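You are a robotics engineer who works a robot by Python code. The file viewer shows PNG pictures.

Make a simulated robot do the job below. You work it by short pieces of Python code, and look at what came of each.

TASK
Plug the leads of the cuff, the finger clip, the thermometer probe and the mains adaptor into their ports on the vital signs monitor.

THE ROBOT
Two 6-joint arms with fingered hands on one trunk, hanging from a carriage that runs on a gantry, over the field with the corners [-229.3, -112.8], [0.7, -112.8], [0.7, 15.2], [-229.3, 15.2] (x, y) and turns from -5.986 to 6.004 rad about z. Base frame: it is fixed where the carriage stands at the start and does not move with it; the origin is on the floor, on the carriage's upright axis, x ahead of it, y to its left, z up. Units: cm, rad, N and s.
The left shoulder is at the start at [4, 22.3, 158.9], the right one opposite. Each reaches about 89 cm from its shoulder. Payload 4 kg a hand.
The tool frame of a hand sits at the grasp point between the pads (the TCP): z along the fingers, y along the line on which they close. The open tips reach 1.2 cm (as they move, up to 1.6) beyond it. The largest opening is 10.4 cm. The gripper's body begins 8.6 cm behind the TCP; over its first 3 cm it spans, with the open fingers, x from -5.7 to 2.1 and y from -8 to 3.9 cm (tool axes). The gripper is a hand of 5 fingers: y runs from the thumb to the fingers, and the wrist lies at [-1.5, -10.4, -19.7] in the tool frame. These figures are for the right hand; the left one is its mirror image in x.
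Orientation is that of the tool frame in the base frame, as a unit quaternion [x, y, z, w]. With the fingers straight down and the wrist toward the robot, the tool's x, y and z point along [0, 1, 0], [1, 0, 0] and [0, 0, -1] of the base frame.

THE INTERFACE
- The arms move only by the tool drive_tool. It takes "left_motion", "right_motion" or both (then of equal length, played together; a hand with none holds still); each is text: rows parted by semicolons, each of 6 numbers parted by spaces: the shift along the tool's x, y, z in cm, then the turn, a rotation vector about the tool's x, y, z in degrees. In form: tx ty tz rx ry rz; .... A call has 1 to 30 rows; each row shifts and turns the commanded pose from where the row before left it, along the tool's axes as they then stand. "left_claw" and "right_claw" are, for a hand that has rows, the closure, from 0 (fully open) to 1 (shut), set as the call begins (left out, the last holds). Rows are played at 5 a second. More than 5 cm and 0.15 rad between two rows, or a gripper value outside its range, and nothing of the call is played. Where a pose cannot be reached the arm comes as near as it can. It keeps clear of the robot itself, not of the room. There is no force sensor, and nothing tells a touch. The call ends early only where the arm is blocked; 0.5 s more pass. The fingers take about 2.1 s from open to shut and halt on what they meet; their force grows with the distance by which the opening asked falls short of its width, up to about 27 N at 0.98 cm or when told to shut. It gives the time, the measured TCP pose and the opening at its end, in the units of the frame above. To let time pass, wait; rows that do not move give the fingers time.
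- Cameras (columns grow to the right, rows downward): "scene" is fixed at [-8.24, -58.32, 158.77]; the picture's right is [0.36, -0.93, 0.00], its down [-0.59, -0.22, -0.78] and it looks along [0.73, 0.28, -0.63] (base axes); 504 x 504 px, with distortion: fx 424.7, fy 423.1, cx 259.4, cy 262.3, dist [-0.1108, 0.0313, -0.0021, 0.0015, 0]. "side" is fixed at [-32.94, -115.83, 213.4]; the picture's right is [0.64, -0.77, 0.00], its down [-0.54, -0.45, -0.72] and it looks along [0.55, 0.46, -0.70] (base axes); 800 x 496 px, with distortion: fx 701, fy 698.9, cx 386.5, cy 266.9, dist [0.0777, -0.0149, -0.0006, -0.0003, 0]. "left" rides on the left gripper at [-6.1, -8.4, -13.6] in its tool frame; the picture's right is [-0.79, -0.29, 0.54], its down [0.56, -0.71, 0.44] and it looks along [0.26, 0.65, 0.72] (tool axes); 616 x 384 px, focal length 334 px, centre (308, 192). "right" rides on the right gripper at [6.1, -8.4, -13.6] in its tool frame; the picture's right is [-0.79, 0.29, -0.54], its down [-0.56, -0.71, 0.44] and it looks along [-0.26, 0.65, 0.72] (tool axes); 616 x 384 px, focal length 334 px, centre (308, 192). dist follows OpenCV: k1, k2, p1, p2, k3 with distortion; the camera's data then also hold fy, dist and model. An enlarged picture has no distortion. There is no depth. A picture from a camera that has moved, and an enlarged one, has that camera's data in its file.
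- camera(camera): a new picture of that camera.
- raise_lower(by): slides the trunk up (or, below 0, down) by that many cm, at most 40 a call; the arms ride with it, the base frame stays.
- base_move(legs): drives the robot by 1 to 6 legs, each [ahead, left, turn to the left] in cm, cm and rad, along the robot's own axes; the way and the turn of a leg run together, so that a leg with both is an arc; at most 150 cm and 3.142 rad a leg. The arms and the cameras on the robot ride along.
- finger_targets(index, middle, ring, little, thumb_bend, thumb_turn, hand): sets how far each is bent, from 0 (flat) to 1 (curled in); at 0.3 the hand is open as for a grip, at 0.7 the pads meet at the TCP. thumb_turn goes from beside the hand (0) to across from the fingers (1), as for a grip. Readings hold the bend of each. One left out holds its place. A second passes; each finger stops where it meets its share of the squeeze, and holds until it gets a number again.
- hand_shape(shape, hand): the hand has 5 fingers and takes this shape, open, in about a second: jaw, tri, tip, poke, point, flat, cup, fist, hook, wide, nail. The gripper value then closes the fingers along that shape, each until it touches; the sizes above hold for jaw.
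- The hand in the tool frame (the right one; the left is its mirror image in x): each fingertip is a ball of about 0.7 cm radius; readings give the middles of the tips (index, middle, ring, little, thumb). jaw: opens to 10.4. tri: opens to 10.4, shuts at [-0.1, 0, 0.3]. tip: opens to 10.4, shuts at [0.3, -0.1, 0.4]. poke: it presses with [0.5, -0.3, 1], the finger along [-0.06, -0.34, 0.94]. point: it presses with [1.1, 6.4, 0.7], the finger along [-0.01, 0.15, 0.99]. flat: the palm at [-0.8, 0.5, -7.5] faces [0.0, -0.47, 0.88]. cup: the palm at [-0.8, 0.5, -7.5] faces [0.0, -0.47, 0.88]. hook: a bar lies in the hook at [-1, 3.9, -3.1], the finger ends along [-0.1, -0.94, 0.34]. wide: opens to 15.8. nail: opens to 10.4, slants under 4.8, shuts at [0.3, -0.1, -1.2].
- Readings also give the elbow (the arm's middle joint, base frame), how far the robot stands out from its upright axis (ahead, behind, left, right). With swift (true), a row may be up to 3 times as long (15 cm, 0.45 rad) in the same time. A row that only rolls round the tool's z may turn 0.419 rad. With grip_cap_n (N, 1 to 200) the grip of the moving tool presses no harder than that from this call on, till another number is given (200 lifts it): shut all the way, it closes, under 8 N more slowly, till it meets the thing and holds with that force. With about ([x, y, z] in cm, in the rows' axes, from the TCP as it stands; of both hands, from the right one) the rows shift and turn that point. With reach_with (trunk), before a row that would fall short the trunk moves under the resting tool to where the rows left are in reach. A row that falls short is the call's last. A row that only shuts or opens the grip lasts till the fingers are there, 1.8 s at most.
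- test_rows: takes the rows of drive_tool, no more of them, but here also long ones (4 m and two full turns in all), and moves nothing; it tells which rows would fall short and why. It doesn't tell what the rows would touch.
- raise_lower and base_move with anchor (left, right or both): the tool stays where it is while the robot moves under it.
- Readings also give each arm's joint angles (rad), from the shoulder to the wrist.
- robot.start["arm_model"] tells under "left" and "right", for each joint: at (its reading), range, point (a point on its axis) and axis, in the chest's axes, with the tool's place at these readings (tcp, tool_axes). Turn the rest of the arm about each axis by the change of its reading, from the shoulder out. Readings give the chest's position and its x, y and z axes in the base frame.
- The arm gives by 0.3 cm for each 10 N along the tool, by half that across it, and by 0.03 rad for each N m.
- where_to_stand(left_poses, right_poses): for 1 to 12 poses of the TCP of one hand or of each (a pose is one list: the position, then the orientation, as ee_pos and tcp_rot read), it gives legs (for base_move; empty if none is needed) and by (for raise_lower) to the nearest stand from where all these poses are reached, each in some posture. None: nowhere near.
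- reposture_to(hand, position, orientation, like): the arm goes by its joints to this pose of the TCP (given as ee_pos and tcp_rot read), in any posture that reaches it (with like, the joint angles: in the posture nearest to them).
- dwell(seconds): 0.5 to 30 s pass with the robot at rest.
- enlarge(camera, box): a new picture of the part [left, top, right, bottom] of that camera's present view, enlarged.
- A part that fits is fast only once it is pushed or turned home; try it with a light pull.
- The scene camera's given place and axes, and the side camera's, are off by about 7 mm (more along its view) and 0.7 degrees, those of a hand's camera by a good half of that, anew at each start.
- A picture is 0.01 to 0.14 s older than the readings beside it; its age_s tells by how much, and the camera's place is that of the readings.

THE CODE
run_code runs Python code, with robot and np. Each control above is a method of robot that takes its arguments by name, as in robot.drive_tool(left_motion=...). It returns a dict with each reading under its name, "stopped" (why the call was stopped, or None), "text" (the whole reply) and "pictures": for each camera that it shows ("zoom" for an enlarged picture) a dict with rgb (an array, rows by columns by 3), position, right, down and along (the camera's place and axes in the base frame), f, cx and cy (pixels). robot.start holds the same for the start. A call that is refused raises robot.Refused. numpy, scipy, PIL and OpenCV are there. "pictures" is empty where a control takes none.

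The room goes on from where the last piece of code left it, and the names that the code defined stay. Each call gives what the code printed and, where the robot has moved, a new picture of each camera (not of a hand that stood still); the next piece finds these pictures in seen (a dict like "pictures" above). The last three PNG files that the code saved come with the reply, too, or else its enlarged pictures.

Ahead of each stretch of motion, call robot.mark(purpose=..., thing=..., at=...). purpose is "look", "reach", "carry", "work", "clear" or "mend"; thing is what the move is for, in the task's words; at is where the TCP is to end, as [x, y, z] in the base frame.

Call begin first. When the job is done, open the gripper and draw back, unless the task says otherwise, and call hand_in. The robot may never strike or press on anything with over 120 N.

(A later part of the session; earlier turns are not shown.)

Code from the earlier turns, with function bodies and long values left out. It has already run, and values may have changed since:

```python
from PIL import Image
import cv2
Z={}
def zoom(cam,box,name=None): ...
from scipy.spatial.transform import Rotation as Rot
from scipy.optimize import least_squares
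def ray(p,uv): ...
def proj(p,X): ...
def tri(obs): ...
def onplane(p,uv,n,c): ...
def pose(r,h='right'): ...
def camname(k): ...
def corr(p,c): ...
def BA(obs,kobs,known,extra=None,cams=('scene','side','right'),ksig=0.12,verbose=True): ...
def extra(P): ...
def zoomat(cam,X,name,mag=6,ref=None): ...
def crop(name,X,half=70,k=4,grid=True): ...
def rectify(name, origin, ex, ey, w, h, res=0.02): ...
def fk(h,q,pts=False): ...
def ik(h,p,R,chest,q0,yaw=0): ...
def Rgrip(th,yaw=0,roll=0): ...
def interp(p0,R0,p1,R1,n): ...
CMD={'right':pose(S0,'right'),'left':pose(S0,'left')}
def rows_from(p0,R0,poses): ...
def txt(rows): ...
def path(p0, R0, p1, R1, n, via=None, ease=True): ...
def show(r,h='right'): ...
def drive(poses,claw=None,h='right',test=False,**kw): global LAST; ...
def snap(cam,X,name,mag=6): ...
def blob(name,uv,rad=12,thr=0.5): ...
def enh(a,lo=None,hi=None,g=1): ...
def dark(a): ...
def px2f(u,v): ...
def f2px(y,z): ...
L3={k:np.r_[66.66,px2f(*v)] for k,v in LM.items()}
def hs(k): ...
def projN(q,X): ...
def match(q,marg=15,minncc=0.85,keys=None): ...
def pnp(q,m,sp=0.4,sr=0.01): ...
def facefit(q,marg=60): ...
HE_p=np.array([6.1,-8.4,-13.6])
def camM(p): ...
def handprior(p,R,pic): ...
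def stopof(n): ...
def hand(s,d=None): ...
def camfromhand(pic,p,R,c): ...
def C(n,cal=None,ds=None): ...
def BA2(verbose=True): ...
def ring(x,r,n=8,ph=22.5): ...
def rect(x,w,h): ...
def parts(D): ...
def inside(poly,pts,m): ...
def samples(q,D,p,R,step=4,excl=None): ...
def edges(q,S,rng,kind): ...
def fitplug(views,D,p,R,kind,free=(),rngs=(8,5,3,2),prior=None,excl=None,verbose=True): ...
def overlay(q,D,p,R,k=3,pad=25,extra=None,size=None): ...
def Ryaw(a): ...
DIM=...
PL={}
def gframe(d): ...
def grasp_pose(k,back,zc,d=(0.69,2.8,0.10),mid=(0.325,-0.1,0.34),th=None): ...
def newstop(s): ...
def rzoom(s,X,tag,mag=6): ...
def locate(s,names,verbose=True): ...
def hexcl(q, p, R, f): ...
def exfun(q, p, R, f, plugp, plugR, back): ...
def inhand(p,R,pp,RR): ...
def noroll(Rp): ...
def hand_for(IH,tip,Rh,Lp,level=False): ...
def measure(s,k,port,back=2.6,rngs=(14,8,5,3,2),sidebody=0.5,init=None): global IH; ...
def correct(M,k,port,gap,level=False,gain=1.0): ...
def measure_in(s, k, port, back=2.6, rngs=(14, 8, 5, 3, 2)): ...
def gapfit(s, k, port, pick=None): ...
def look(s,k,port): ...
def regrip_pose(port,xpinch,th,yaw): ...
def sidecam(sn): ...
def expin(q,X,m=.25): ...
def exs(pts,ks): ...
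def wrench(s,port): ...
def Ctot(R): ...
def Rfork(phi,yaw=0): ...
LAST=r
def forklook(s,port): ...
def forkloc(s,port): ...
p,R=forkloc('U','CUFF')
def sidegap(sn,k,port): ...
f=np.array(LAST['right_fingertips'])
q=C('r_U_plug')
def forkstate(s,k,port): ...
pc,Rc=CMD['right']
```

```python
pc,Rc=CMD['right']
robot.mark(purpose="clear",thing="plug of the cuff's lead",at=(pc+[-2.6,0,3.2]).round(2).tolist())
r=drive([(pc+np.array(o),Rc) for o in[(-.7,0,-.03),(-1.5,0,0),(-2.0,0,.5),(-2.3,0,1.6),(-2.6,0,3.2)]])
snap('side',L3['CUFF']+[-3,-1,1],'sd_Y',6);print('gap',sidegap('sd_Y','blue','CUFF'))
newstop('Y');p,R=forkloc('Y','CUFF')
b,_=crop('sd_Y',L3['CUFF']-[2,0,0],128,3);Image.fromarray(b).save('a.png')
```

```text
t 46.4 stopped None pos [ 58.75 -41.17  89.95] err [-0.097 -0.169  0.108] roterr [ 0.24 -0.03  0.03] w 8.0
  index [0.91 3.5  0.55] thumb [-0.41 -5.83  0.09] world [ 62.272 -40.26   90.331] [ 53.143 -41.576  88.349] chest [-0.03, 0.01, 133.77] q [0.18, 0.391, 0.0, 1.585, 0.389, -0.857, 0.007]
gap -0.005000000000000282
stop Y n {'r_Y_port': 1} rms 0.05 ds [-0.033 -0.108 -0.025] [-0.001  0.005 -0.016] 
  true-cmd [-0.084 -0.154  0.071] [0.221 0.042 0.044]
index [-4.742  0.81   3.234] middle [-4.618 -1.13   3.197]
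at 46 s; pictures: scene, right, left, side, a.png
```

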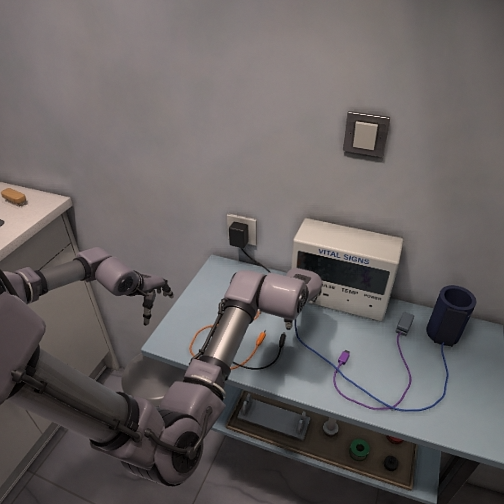

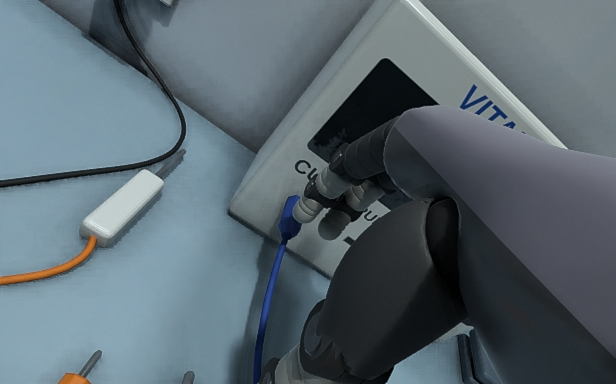

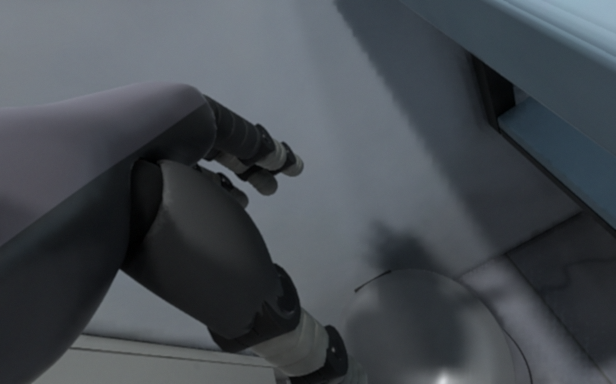

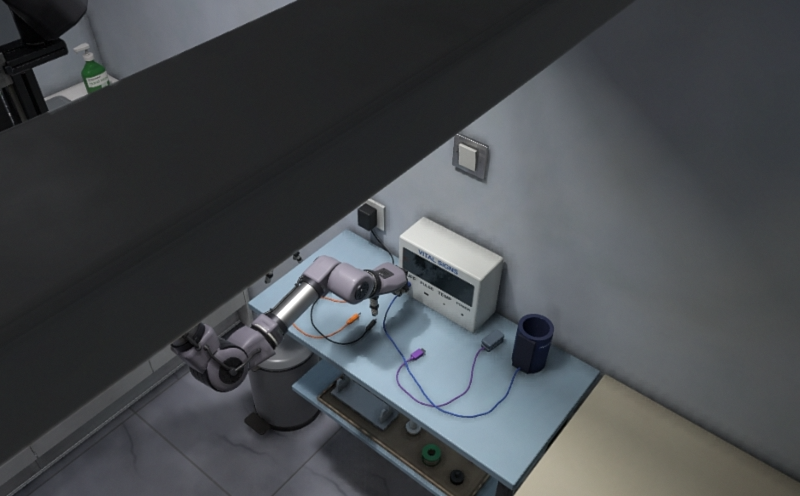

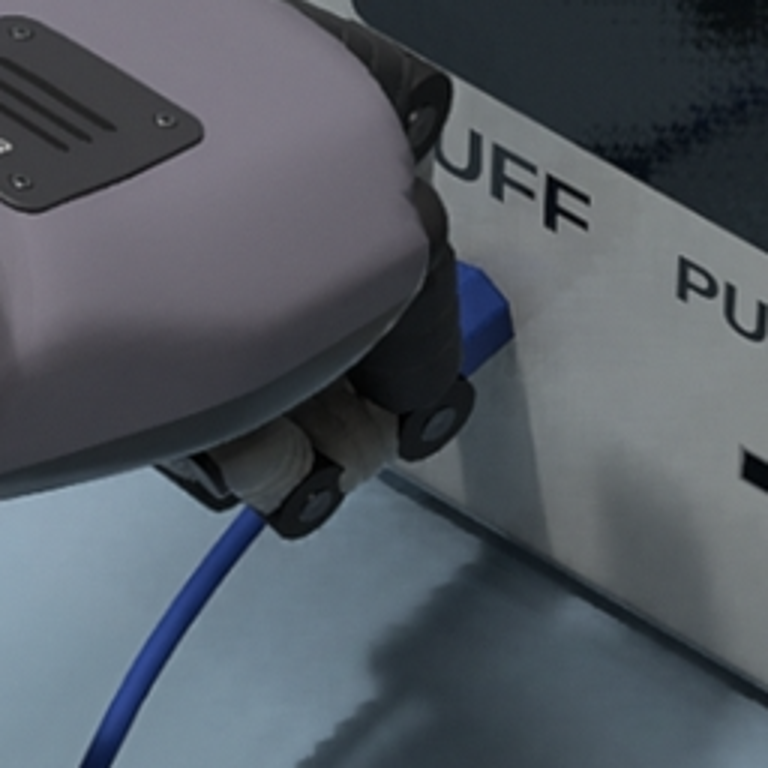

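```python
def refit(k,rngs=(14,8,5,3,2),extra=()):
    c=PL[k][0]-PL[k][1][:,0]*1.2
    snap('side',c,'sd_tmp',6);snap('scene',c,'sc_tmp',6)
    vs=[C('sd_tmp'),C('sc_tmp')]+[C(n) for n in extra]
    _,p,R=fitplug(vs,DIM[k],*PL[k],k,rngs=rngs)
    print('moved',p-PL[k][0])
    Image.fromarray(np.hstack([overlay(q,DIM[k],p,R,size=600,pad=110) for q in vs])).save('a.png')
    return p,R
pp,RR=refit('purple')
PL['purple']=(pp,RR)
pg,Rg=grasp_pose('purple',1.8,82.97,d=(0.64,2.8,0.15),mid=(0.33,-0.2,0.38),th=36)
for n,t in(('littleDIP',[-5.06,-.23,-4.6]),('littlePIP',[-5.5,1.77,-4.6]),('wrist',[-1.5,-10.4,-19.7]),('index',[.8,2.4,.37]),('thumb',[-.06,-2.7,.26])): print(n,Rg@t+pg)
pl=path(*CMD['right'],pg+[0,0,1.3],Rg,20,via=[CMD['right'][0]+[-2,-4,1.5],pg+[0,0,8]])
drive(pl,test=True)
```

```text
purple n 132 med 0.2 p [ 54.421 -54.886  82.672] ypr [-10.63  -0.7   -1.05] sd [0.019 0.01  0.026] [1.17 0.66 0.36] {}
moved [ 0.002 -0.008  0.008]
littleDIP [ 45.918 -51.775  83.857]
littlePIP [ 44.826 -53.451  83.421]
wrist [ 43.869 -41.321  99.044]
index [ 51.985 -57.109  83.018]
thumb [ 53.266 -52.098  83.064]
max step 1.2736124814300827 0.1272155586506433
every row is in reach
right fingertips at the last pose, as now bent (base frame): [[51.6, -58.2, 84.1], [50.2, -57.6, 82.9], [47.3, -52.1, 87.3], [45.8, -51.2, 87.0], [54.1, -49.0, 84.6]]
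at 46 s; pictures: scene, side, a.png
```

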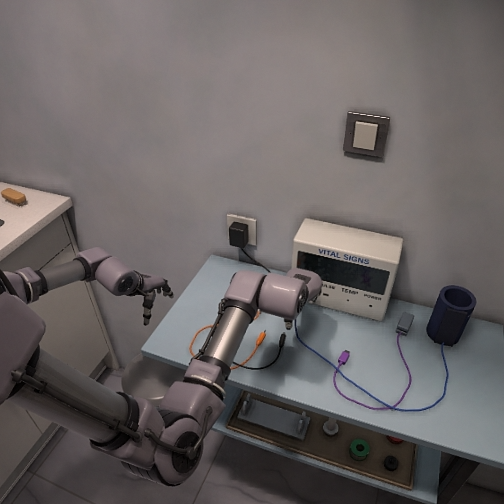

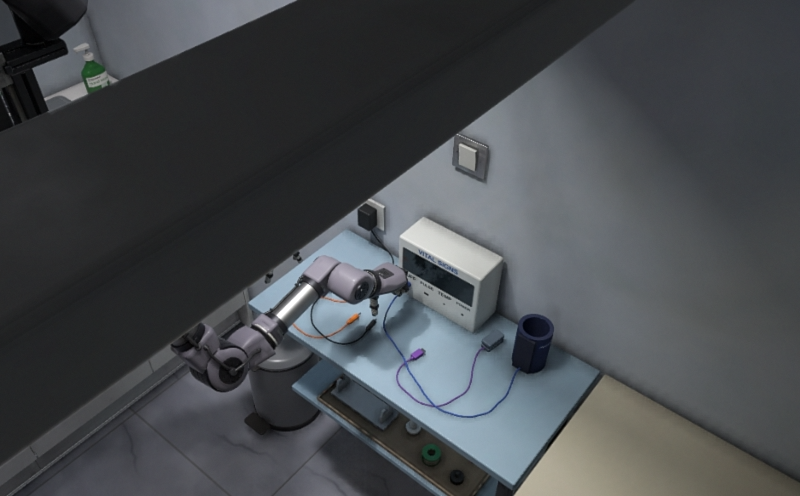

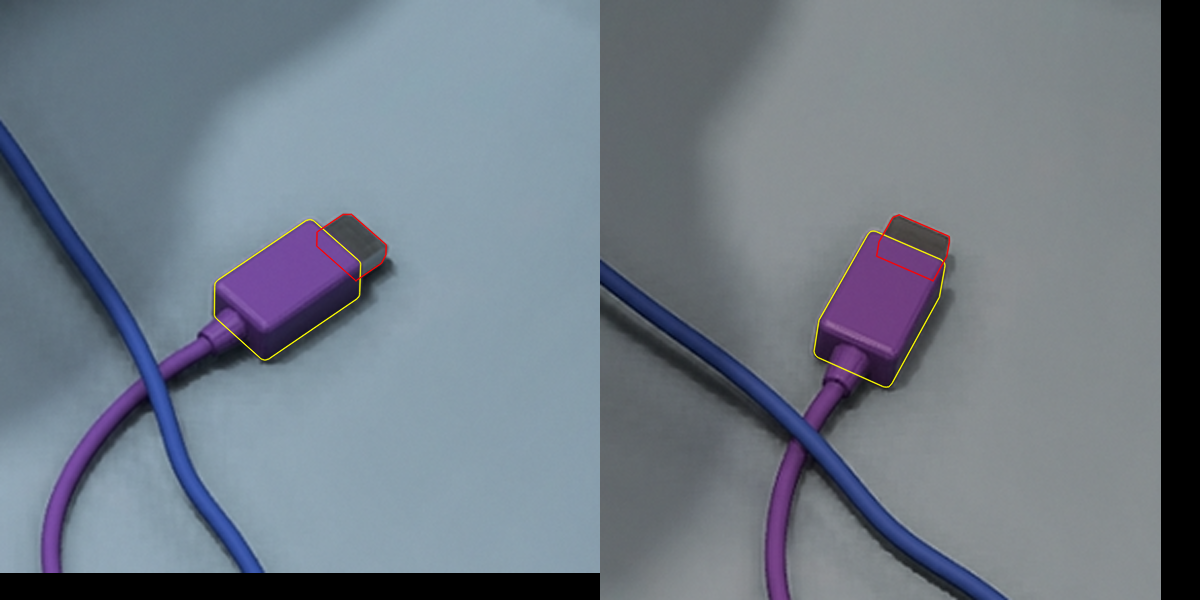

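```python
pg,Rg=grasp_pose('purple',1.8,82.97,d=(0.64,2.8,0.15),mid=(0.33,-0.2,0.38),th=35)
robot.mark(purpose="reach",thing="plug of the finger clip's lead",at=pg.round(2).tolist())
pl=path(*CMD['right'],pg+[0,0,2.0],Rg,19,via=[CMD['right'][0]+[-2,-4,1.5],pg+[0,0,8]])
r=drive(pl,claw=0.65)
print(r['right_shape'],r['right_fingertips'],r['right_bend'])
```

```text
t 50.7 stopped None pos [ 51.99 -54.52  85.1 ] err [-0.131  0.037  0.024] roterr [-0.16 -0.07  0.07] w 3.78
  index [0.79 2.38 0.41] thumb [ 0.   -2.65  0.27] world [ 51.88  -57.057  85.016] [ 53.164 -52.129  85.102] chest [-0.05, 0.02, 133.77] q [0.208, 0.318, 0.0, 1.262, -0.459, -1.23, 2.279]
tip [[0.79, 2.38, 0.41], [-0.98, -0.44, -4.71], [-2.59, -0.74, -5.49], [-4.23, -0.98, -6.21], [0.0, -2.65, 0.27]] [0.57, 0.93, 0.95, 0.96, 0.55, 1.0]
at 51 s; pictures: scene, right, side
```

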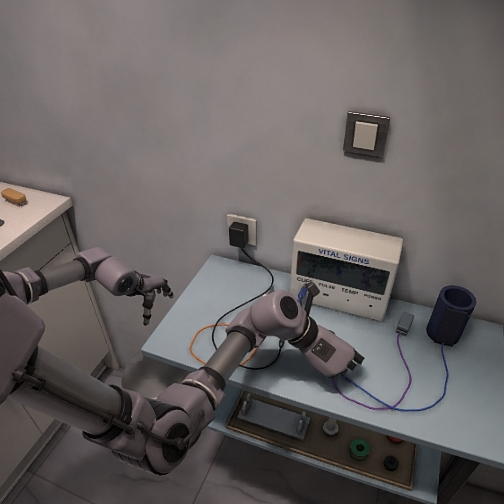

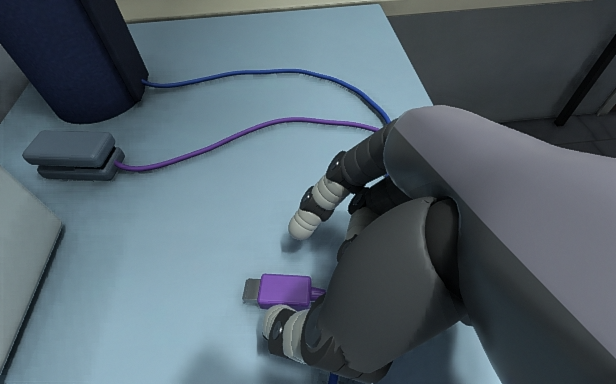

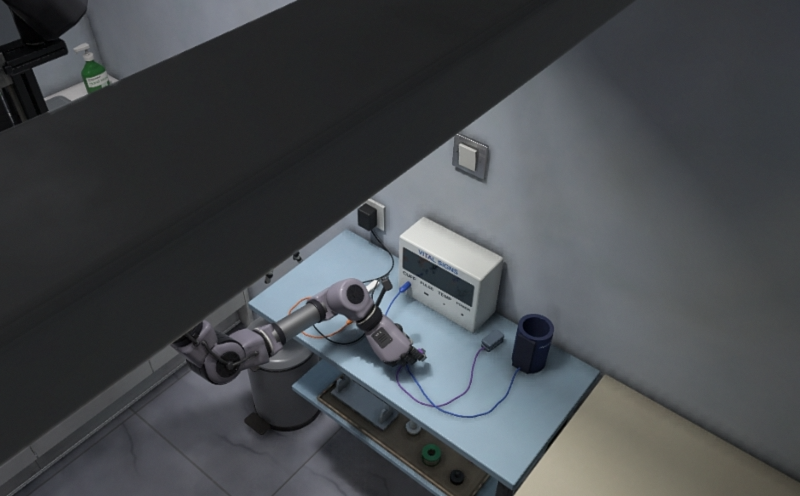

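```python
def hover_fix(s,k):
    newstop(s);p,R=hand(s);f=np.array(LAST['right_fingertips'])
    n=rzoom(s,PL[k][0]-PL[k][1][:,0]*1.0,'plug',5);q=C(n)
    _,pp,RR=fitplug([q],DIM[k],*PL[k],k,rngs=(25,16,8,5,3,2),excl={0:hexcl(q,p,R,f)},prior=lambda p_,R_,D:np.array([(p_[2]-PL[k][0][2])/.002,R_[2,0]/.0005]))
    print('prior-cmd',p-CMD['right'][0],'plug seen off by',pp-PL[k][0])
    Image.fromarray(overlay(q,DIM[k],pp,RR,size=700,pad=60)).save('a.png')
    return p,R,pp,RR
PL['purple']=(PL['purple'][0]*[1,1,0]+[0,0,82.68],Ryaw(-10.1))
p,R,pp,RR=hover_fix('Z','purple')
_,pp3,RR3=fitplug([C('r_Z_plug')],DIM['purple'],pp,RR,'purple',rngs=(3,2),excl={0:hexcl(C('r_Z_plug'),p,R,np.array(LAST['right_fingertips']))})
```

```text
purple n 232 med 0.31 p [ 54.291 -54.729  83.023] ypr [-10.21   0.01  -1.12] sd [0.003 0.008 0.019] [0.52 0.1  0.1 ] {}
prior-cmd [-0.149 -0.05   0.084] plug seen off by [-0.131  0.157  0.343]
purple n 232 med 0.22 p [ 54.291 -54.733  83.011] ypr [-10.37   0.54  -1.2 ] sd [0.003 0.008 0.019] [0.49 0.27 0.13] {}
at 51 s; pictures: a.png
```

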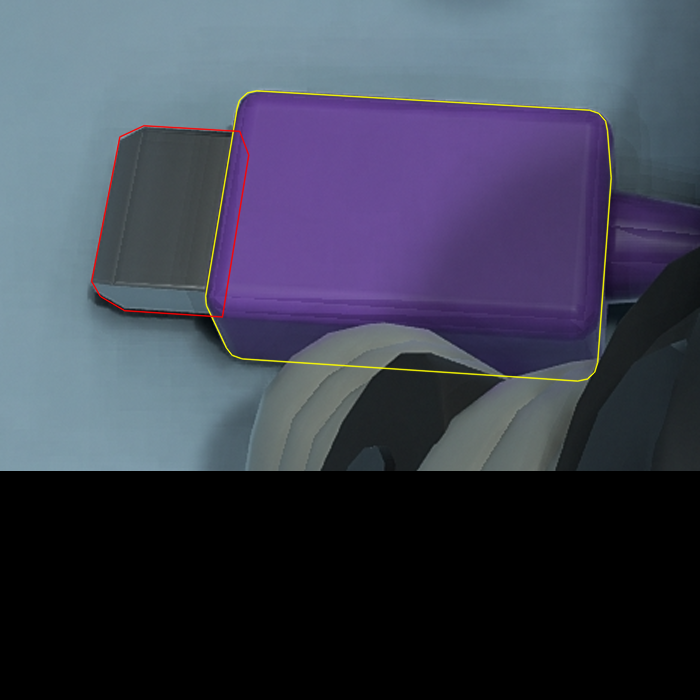

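```python
pc,Rc=CMD['right']
r=drive(path(pc,Rc,pg-[-0.09,-0.05,0.08],Rc,4))
r=drive([CMD['right']],claw=1.0)
newstop('a');p,R=hand('a');f=np.array(LAST['right_fingertips'])
n=rzoom('a',PL['purple'][0]-PL['purple'][1][:,0]*1.0,'plug',6);q=C(n)
snap('side',PL['purple'][0],'sd_a',6);qs=C('sd_a')
def sideex(qs,pp,RR,body):
    a=projN(qs,pp);b=projN(qs,pp-RR[:,0]*body);d=(b-a)/np.linalg.norm(b-a)**2
    return lambda pts,ks:(ks==0)&((pts-a)@d>0)
_,pp,RR=fitplug([q,qs],DIM['purple'],*PL['purple'],'purple',rngs=(25,16,8,5,3,2),excl={0:exfun(q,p,R,f,*PL['purple'],2.9),1:sideex(qs,*PL['purple'],.5)})
Image.fromarray(np.hstack([overlay(q,DIM['purple'],pp,RR,size=700,pad=80,extra=[R@f[0]+p,R@f[4]+p]),overlay(qs,DIM['purple'],pp,RR,size=700,pad=40)])).save('a.png')
IH=inhand(p,R,pp,RR);print(IH[0],p-CMD['right'][0])
```

```text
t 51.8 stopped None pos [ 52.17 -54.41  82.91] err [-0.041  0.097 -0.086] roterr [-0.19 -0.07  0.17] w 3.78
  index [0.79 2.38 0.41] thumb [ 0.   -2.65  0.27] world [ 52.064 -56.947  82.827] [ 53.339 -52.017  82.911] chest [-0.03, 0.02, 133.78] q [0.222, 0.298, 0.0, 1.176, -0.492, -1.166, 2.316]
t 52.7 stopped None pos [ 52.22 -54.37  82.93] err [ 0.009  0.137 -0.066] roterr [-0.11 -0.2   0.21] w 2.37
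  index [0.63 1.61 0.45] thumb [ 0.12 -2.15  0.23] world [ 52.316 -56.148  82.785] [ 53.262 -52.473  82.995] chest [-0.01, 0.02, 133.78] q [0.222, 0.298, 0.0, 1.178, -0.49, -1.164, 2.316]
purple n 231 med 0.56 p [ 54.306 -54.546  82.955] ypr [-10.93   0.4  -15.55] sd [0.002 0.007 0.014] [0.39 0.23 0.12] {}
[ 1.543 -0.669  1.224] [0.02  0.094 0.016]
at 53 s; pictures: scene, right, side, a.png
```

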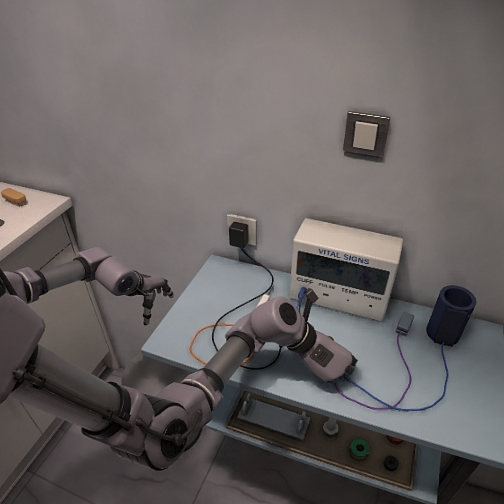

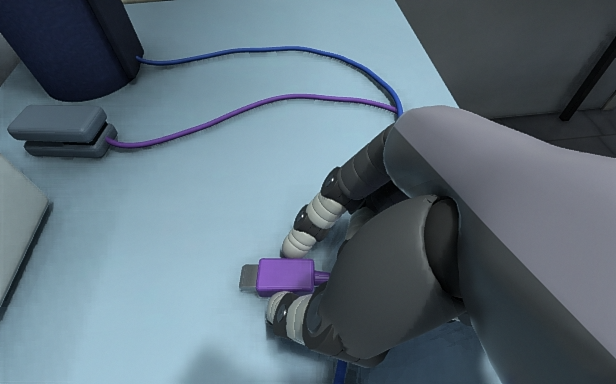

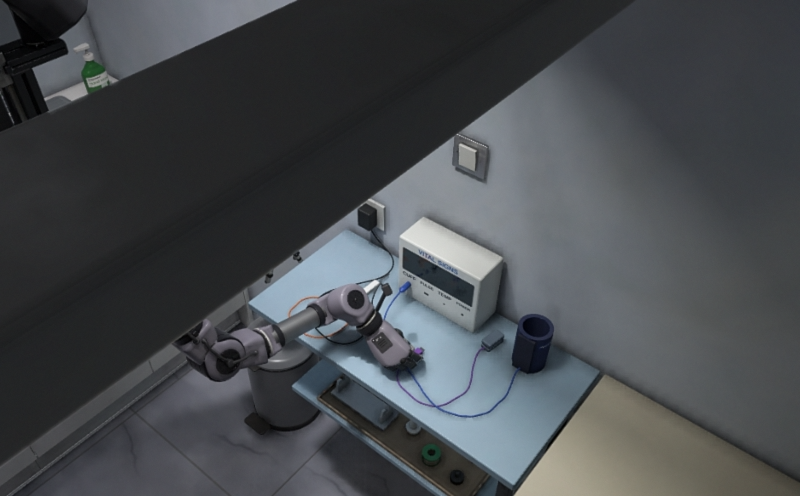

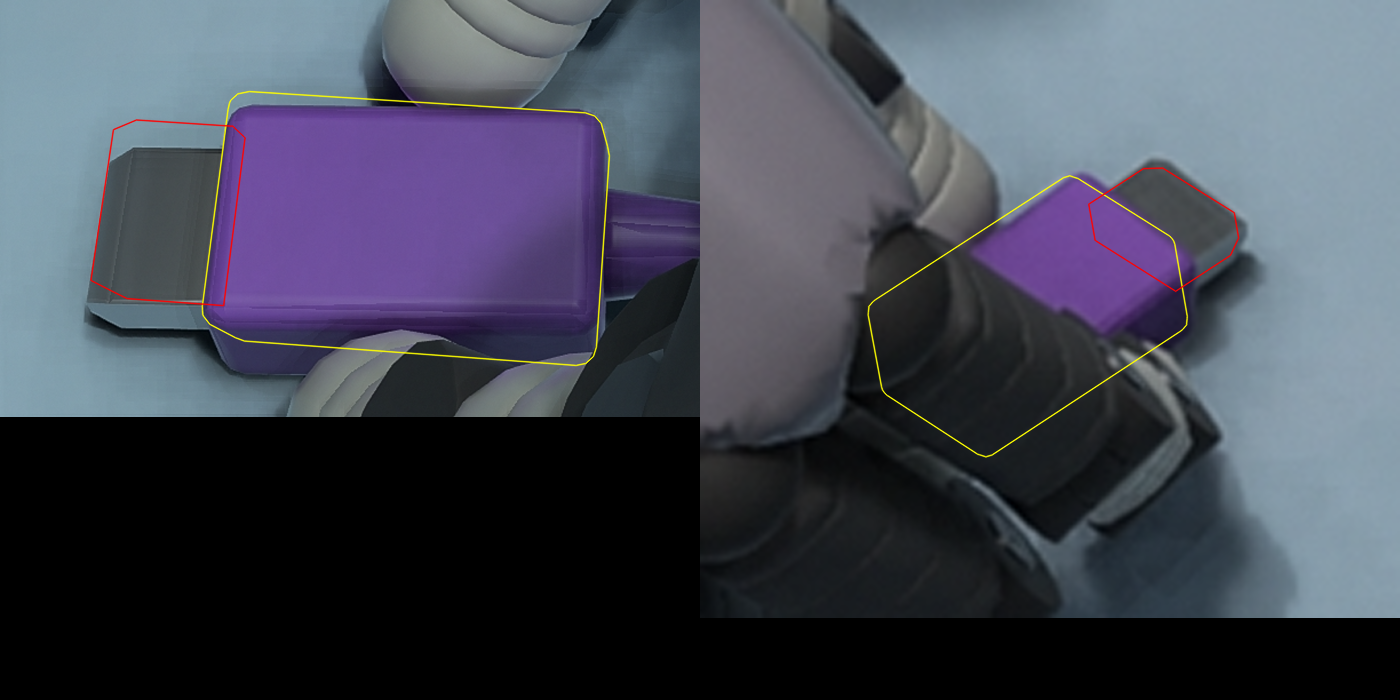

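```python
r=drive([CMD['right']]*2,claw=1.0)
def multifit(views,D,pp,RR,k,excl,shifts,prior=None,rngs=(12,8,5,3,2)):
    best=None
    for dp,dy in shifts:
        try: _,p1,R1=fitplug(views,D,pp+np.array(dp),Ryaw(dy)@RR,k,rngs=rngs,excl=excl,prior=prior,verbose=False)
        except Exception as e: continue
        sc=0
        for i,q in enumerate(views):
            S=samples(q,D,p1,R1,excl=excl.get(i));E=edges(q,S,2,k);V=parts(D)
            for kk,a,b,s,u,nn in E:
                uv=projN(q,(V[kk][a]*(1-s)+V[kk][b]*s)@R1.T+p1);sc+=(3 if i else 1)*(abs((uv-u)@nn)<.9)
        if best is None or sc>best[0]: best=(sc,p1,R1)
    print('score',best[0],best[1],Rot.from_matrix(best[2]).as_euler('ZYX',degrees=True))
    return best[1:]
def grip_measure(s,k):
    global IH
    newstop(s);p,R=hand(s);f=np.array(LAST['right_fingertips'])
    n=rzoom(s,PL[k][0]-PL[k][1][:,0]*0.9,'plug',6);q=C(n)
    snap('side',PL[k][0],'sd_'+s,6);qs=C('sd_'+s)
    sh=[((0,dy,0),a) for dy in(-.25,0,.25) for a in(-4,0,4)]
    pp,RR=multifit([q,qs],DIM[k],*PL[k],k,{0:exfun(q,p,R,f,*PL[k],2.9),1:sideex(qs,*PL[k],.5)},sh)
    Image.fromarray(np.hstack([overlay(q,DIM[k],pp,RR,size=700,pad=80,extra=[R@f[0]+p,R@f[4]+p]),overlay(qs,DIM[k],pp,RR,size=700,pad=40)])).save('a.png')
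    IH=inhand(p,R,pp,RR);print(IH[0],p-CMD['right'][0],'index in plug',RR.T@(R@f[0]+p-pp),'thumb',RR.T@(R@f[4]+p-pp))
    return p,R,pp,RR
p,R,pp,RR=grip_measure('b','purple')
```

```text
t 53.9 stopped None pos [ 52.35 -54.52  83.19] err [ 0.139 -0.013  0.194] roterr [-0.08 -0.58  0.23] w 0.81
  index [0.66 0.83 0.39] thumb [-0.32 -1.54  0.35] world [ 52.735 -55.582  83.18 ] [ 52.902 -53.043  82.858] chest [0.11, -0.02, 133.75] q [0.223, 0.298, 0.0, 1.18, -0.489, -1.166, 2.316]
score 148 [ 54.395 -54.445  82.884] [ -1.062  -4.064 -20.533]
[ 1.24  -0.807  1.361] [ 0.201 -0.019  0.21 ] index in plug [-1.551 -1.246 -0.015] thumb [-1.453  1.25   0.567]
at 54 s; pictures: scene, right, side, a.png
```

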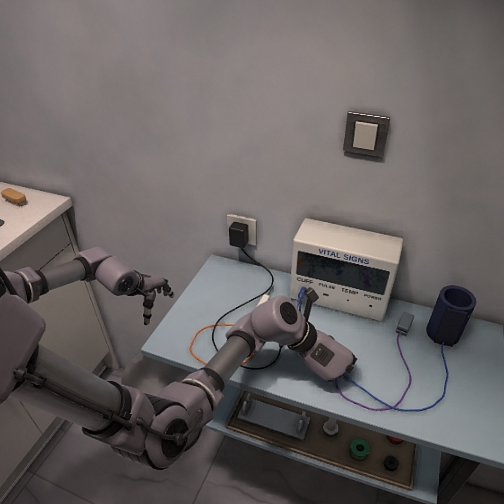

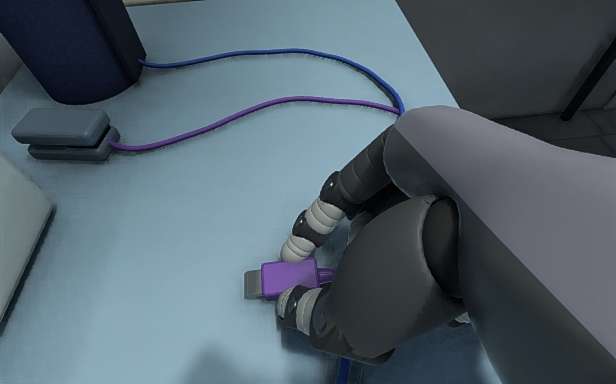

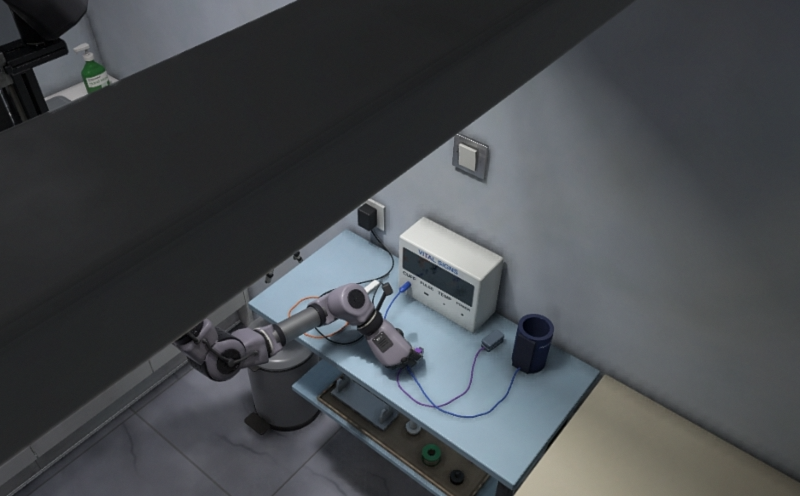

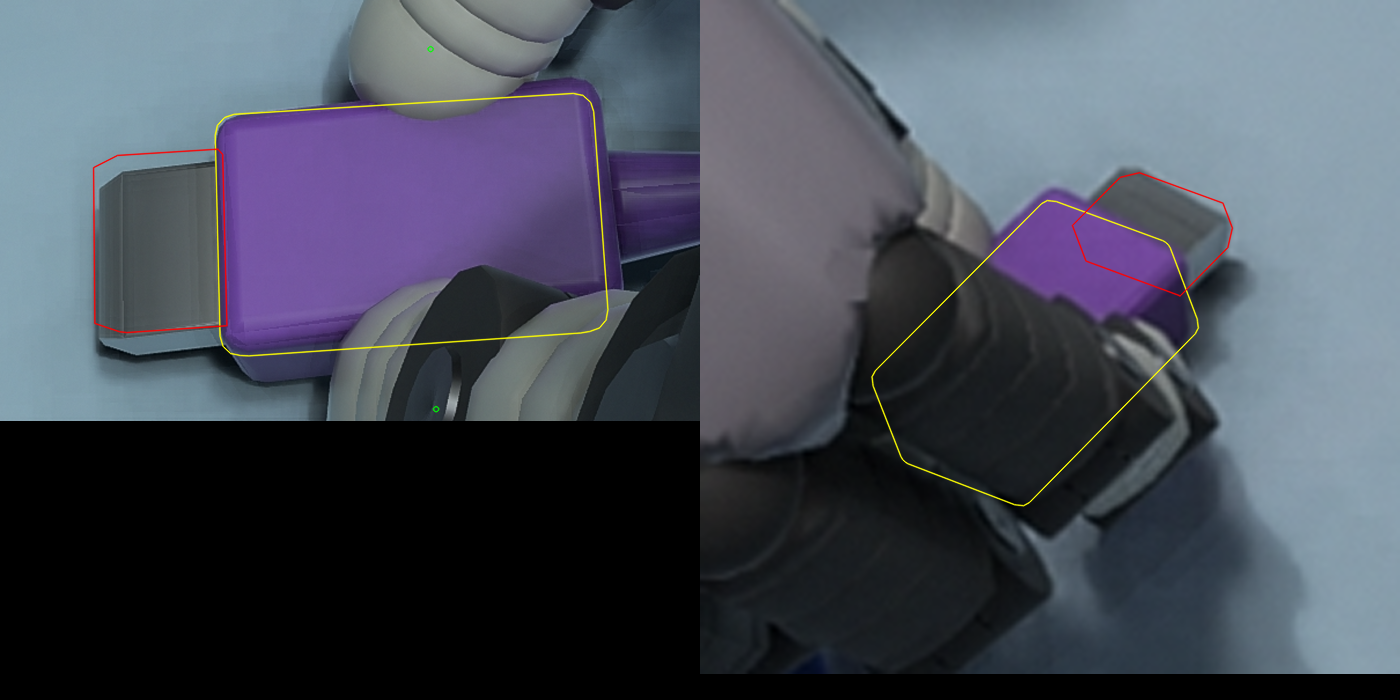

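```python
print(LAST['chest axes'],LAST['right_bend'])
Image.fromarray(enh(cv2.resize(Z['r_b_plug']['rgb'],None,fx=2,fy=2,interpolation=cv2.INTER_CUBIC),g=.8)).save('a.png')
b,o=crop('sd_b',pp,60,8);print(o);Image.fromarray(enh(b,g=.8)).save('b.png')
```

```text
[[1.0, 0.0, 0.0006], [0.0, 1.0, -0.0003], [-0.0006, 0.0003, 1.0]] [0.7, 0.97, 0.99, 1.0, 0.63, 1.0]
(331, 182)
at 54 s; pictures: a.png, b.png
```

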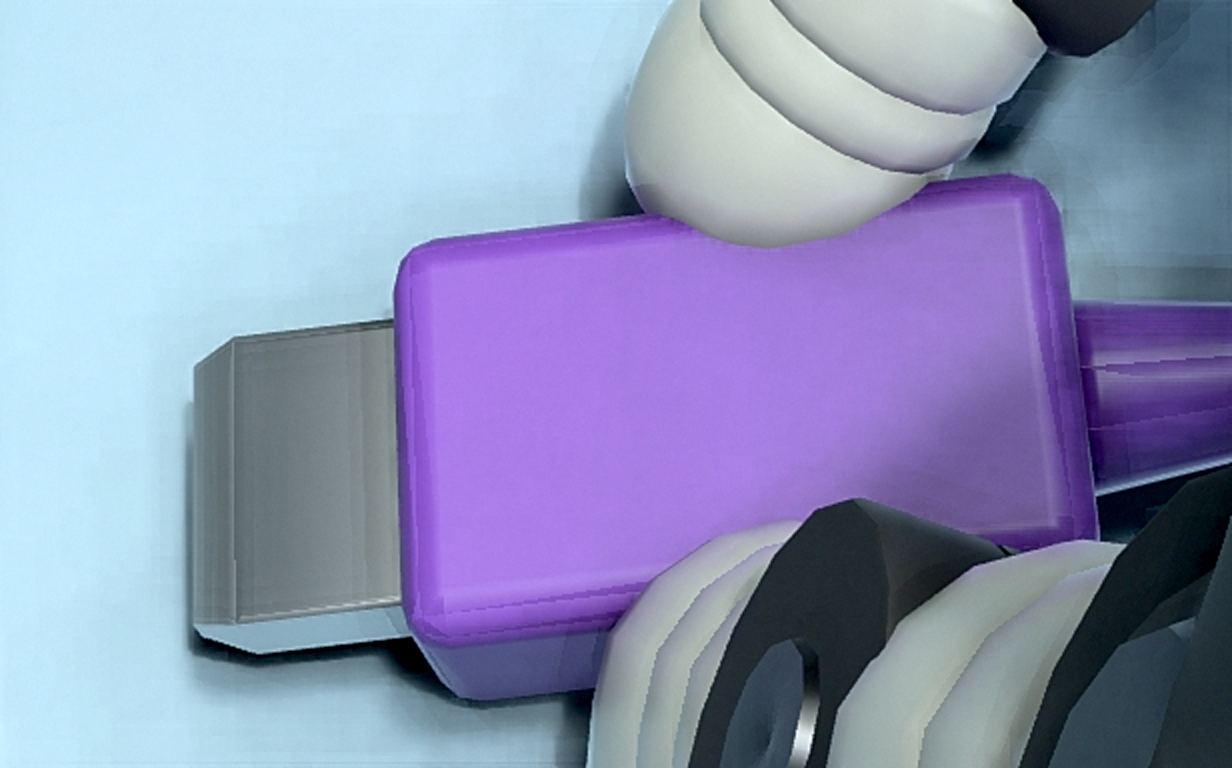

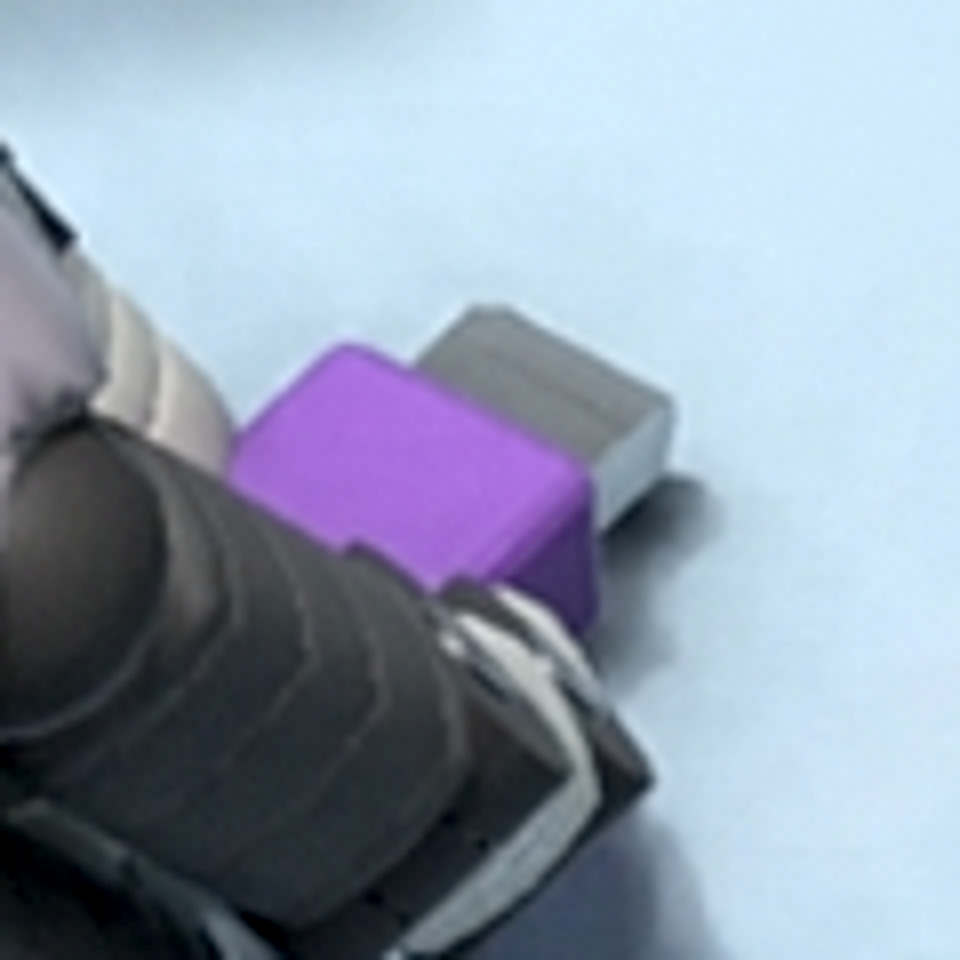

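```python
def ptfit(obsl,p0,R0,D=None):
    def f(x):
        Rr=Rot.from_rotvec(x[3:]).as_matrix()@R0
        return np.concatenate([(projN(q,Rr@np.array(l)+p0+x[:3])-np.array(u))*w for q,l,u,w in obsl])
    s=least_squares(f,np.zeros(6));print('ptfit res',s.fun.round(1))
    return p0+s.x[:3],Rot.from_rotvec(s.x[3:]).as_matrix()@R0
q=C('r_b_plug');qs=C('sd_b');f=np.array(LAST['right_fingertips'])
Lp,cl,cr=.886,.18,.1
h=lambda u,v:(u/2,v/2);sv=lambda u,v:(331+u/8,182+v/8)
ob=[(q,(Lp-cl,-.6,.225),h(235,338),1),(q,(Lp,-.5,.125),h(195,366),1),(q,(Lp-cl,.6,.225),h(237,622),1),(q,(Lp,.5,.125),h(194,624),1),(q,(Lp-cl,.6,-.225),h(258,654),1),
(q,(-2.68+.14,-.815+.14,.58),h(1020,197),.5),(q,(-.14,.815-.14,.58),h(418,612),.5),
(qs,(Lp-cl,.6,.225),sv(472,308),2),(qs,(Lp,.5,.125),sv(508,306),2),(qs,(Lp,-.5,.125),sv(675,402),2)]
pp,RR=ptfit(ob,*PL['purple']);print(pp,Rot.from_matrix(RR).as_euler('ZYX',degrees=True))
def exq(q,p,R,f,pp,RR):
    e0=exfun(q,p,R,f,pp,RR,2.9);X=R@f[4]+p;u=projN(q,X)
    return lambda pts,ks:e0(pts,ks)|((pts[:,0]>u[0]-95)&(pts[:,1]>u[1]-150))
Dn,pp,RR=fitplug([q,qs],DIM['purple'],pp,RR,'purple',free=('bw','Lb','pw','Lp','cl','cr','rr'),rngs=(8,5,3,2,2),excl={0:exq(q,p,R,f,pp,RR),1:sideex(qs,pp,RR,.5)})
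print('index in plug',RR.T@(R@f[0]+p-pp),'thumb',RR.T@(R@f[4]+p-pp))
Image.fromarray(np.hstack([overlay(q,Dn,pp,RR,size=700,pad=80,extra=[R@f[0]+p,R@f[4]+p]),overlay(qs,Dn,pp,RR,size=700,pad=40)])).save('a.png')
```

```text
ptfit res [-0.8 -1.6  0.4  2.  -2.4  2.8 -0.1 -5.5 -0.5 -0.2 -4.3  2.   2.  -2.4 -3.6  1.8 -2.9  3.  -5.5  0. ]
[ 54.37  -54.358  82.836] [-1.251  2.235 -7.418]
purple n 244 med 0.21 p [ 54.382 -54.367  82.813] ypr [ 0.    0.43 -4.63] sd [0.006 0.013 0.029] [1.16 0.41 0.2 ] {'bw': 1.685, 'Lb': 2.629, 'pw': 1.191, 'Lp': 0.913, 'cl': 0.221, 'cr': 0.086, 'rr': 0.198}
index in plug [-1.588 -1.247  0.271] thumb [-1.417  1.31   0.156]
at 54 s; pictures: a.png
```

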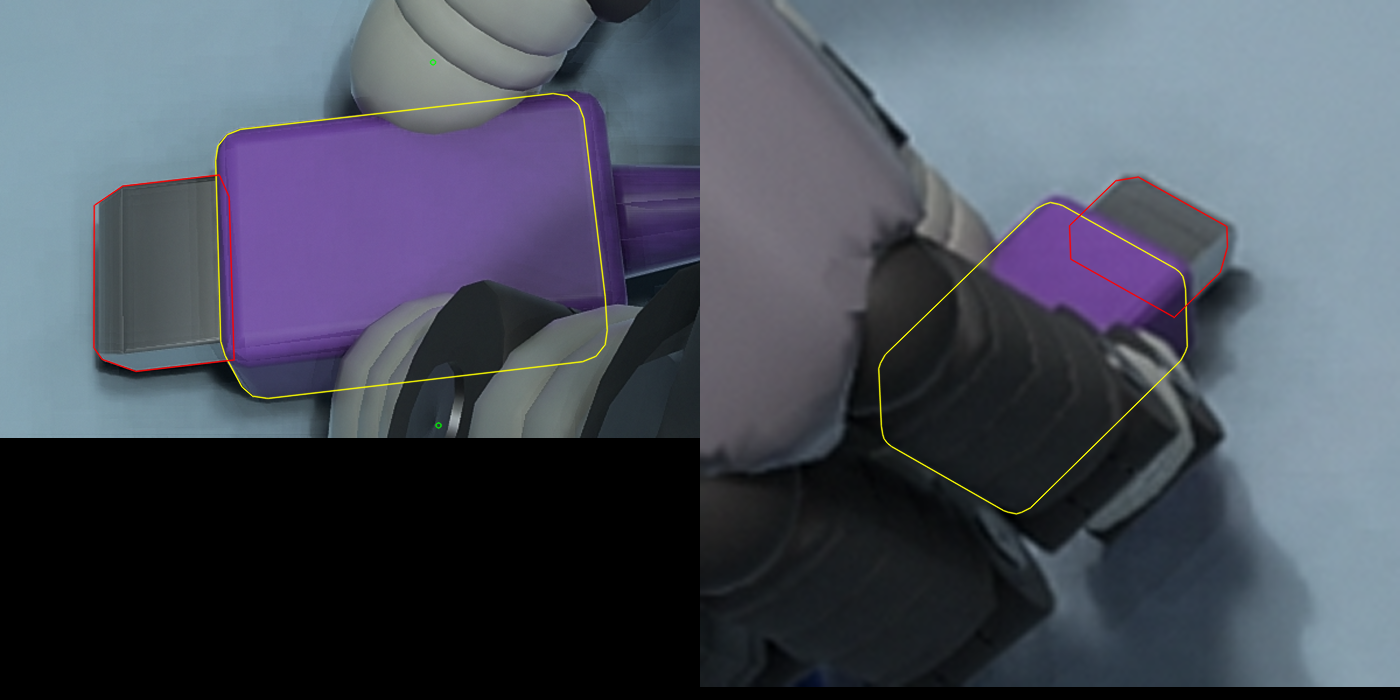

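```python
DIM['purple'].update(bw=1.66,Lb=2.74,Lp=0.9,cl=.2,cr=.09,rr=.17)
IH=inhand(p,R,pp,RR)
pt,Rt=hand_for(IH,L3['PULSE']-[1.1,0,0],R,DIM['purple']['Lp'],level=True)
pcm=pt-[-.04,-.05,.04];Rcm=Rot.from_rotvec(-np.radians([0,-.2,.2])).as_matrix()@Rt
print(pcm,np.degrees(Rot.from_matrix(Rcm@CMD['right'][1].T).as_rotvec()),'camera at end',Rcm@HE_p+pcm+[2,0,0])
robot.mark(purpose="carry",thing="plug of the finger clip's lead",at=pcm.round(2).tolist())
pc,Rc=CMD['right']
pl=path(pc,Rc,pcm,Rcm,14,via=[pc+[0.5,0,4.0],[pcm[0]-2.5,pcm[1]-2.5,pcm[2]+.2]])
r=drive(pl)
M=measure('c','purple','PULSE',back=2.9,rngs=(25,14,8,5,3,2))
```

```text
[ 63.095 -46.693  87.379] [ 4.541 -0.723 -0.063] camera at end [ 65.134 -40.312 103.253]
t 57.2 stopped None pos [ 63.06 -46.79  87.28] err [-0.035 -0.097 -0.099] roterr [ 0.19 -0.08  0.1 ] w 1.03
  index [0.66 0.83 0.39] thumb [-0.08 -1.72  0.27] world [ 63.442 -47.849  87.182] [ 63.817 -45.22   87.302] chest [-0.0, -0.0, 133.84] q [0.557, 0.14, 0.0, 0.915, -0.569, -1.223, 2.29]
stop c n {'r_c_face': 8, 'r_c_plug': 1, 'r_c_port': 5} rms 0.11 ds [0.064 0.06  0.135] [ 0.026 -0.432  0.084] 
  true-cmd [ 0.044 -0.016  0.058] [ 0.217 -0.457  0.199]
side landmarks 26 shift [ 0.236 -0.195]
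purple n 209 med 0.24 p [ 65.242 -46.791  87.1  ] ypr [-8.71 -1.22  5.47] sd [0.004 0.007 0.017] [0.56 0.31 0.13] {}
tip-port [-0.895 -0.372  0.065] shoulder-port [-1.785 -0.236  0.046] axis [ 0.988 -0.151  0.021] in-hand change [ 0.129 -0.271  0.018] [ 5.164 -1.356 -8.632]
at 57 s; pictures: scene, right, side, a.png
```

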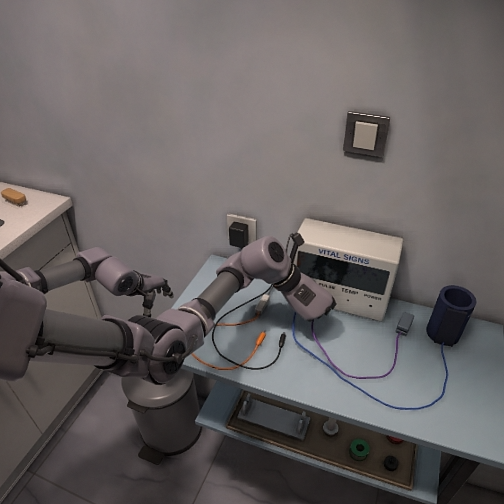

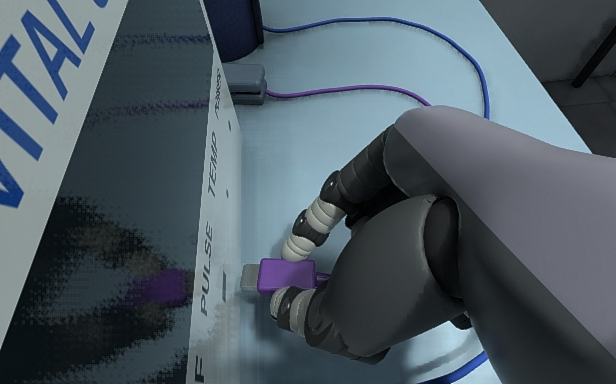

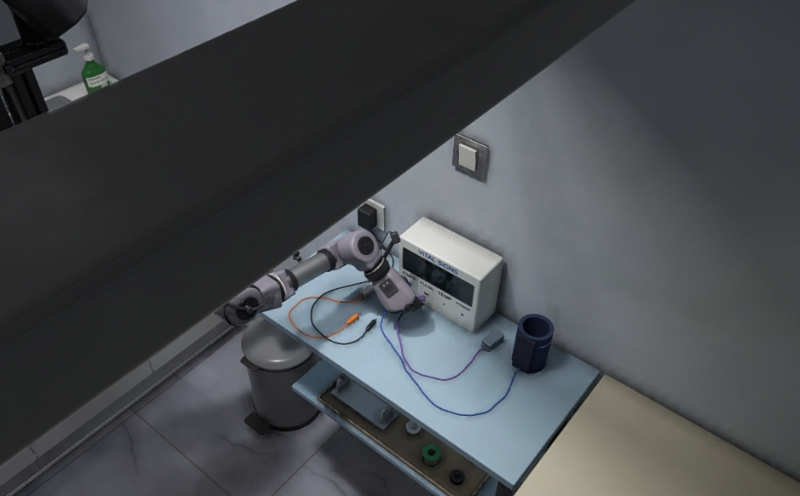

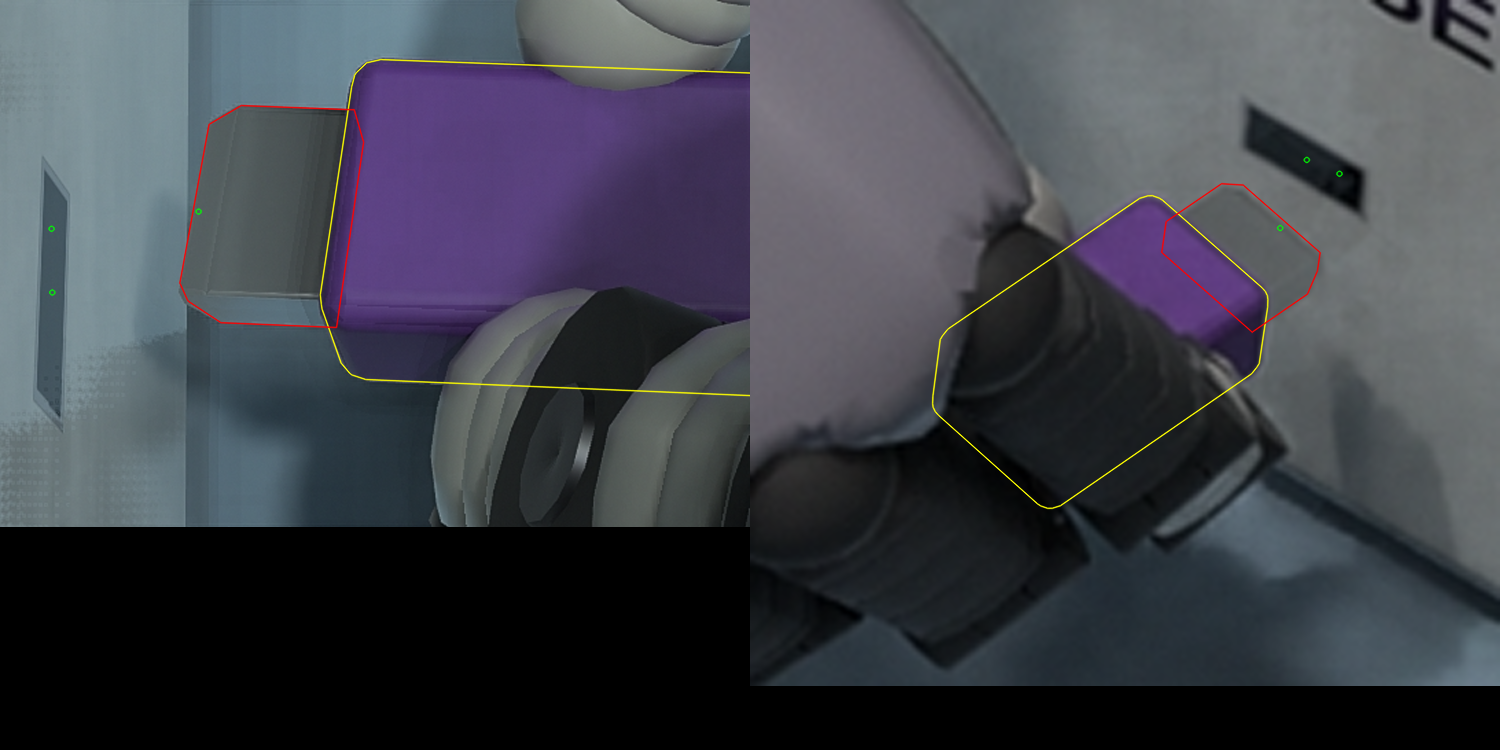

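```python
IH=M['ih']
pn,Rn=correct(M,'purple','PULSE',0.4,level=True)
robot.mark(purpose="work",thing="plug of the finger clip's lead",at=(pn+[1.3,0,0]).round(2).tolist())
r=drive(path(*CMD['right'],pn,Rn,4))
M=measure('d','purple','PULSE',back=2.9,rngs=(12,8,5,3,2))
```

```text
t 58.7 stopped None pos [ 63.39 -46.82  87.47] err [-0.209 -0.081  0.072] roterr [ 0.13  0.07 -0.  ] w 1.03
  index [0.66 0.83 0.39] thumb [-0.08 -1.72  0.27] world [ 63.924 -47.816  87.456] [ 63.904 -45.161  87.319] chest [0.02, 0.02, 133.84] q [0.52, 0.141, 0.0, 0.935, -0.632, -1.136, 2.175]
stop d n {'r_d_face': 9, 'r_d_plug': 2, 'r_d_port': 4} rms 0.12 ds [ 0.086  0.116 -0.018] [ 0.087 -0.465  0.068] 
  true-cmd [-0.115  0.045  0.053] [ 0.195 -0.36   0.099]
side landmarks 26 shift [ 0.234 -0.202]
purple n 205 med 0.22 p [ 65.568 -46.501  87.049] ypr [-0.15 -0.08 -0.06] sd [0.005 0.009 0.019] [0.58 0.24 0.13] {}
tip-port [-0.559  0.051 -0.004] shoulder-port [-1.459  0.054 -0.005] axis [ 1.    -0.003  0.001] in-hand change [-0.    -0.002  0.002] [ 0.03  -0.115 -0.02 ]
at 59 s; pictures: scene, right, side, a.png
```

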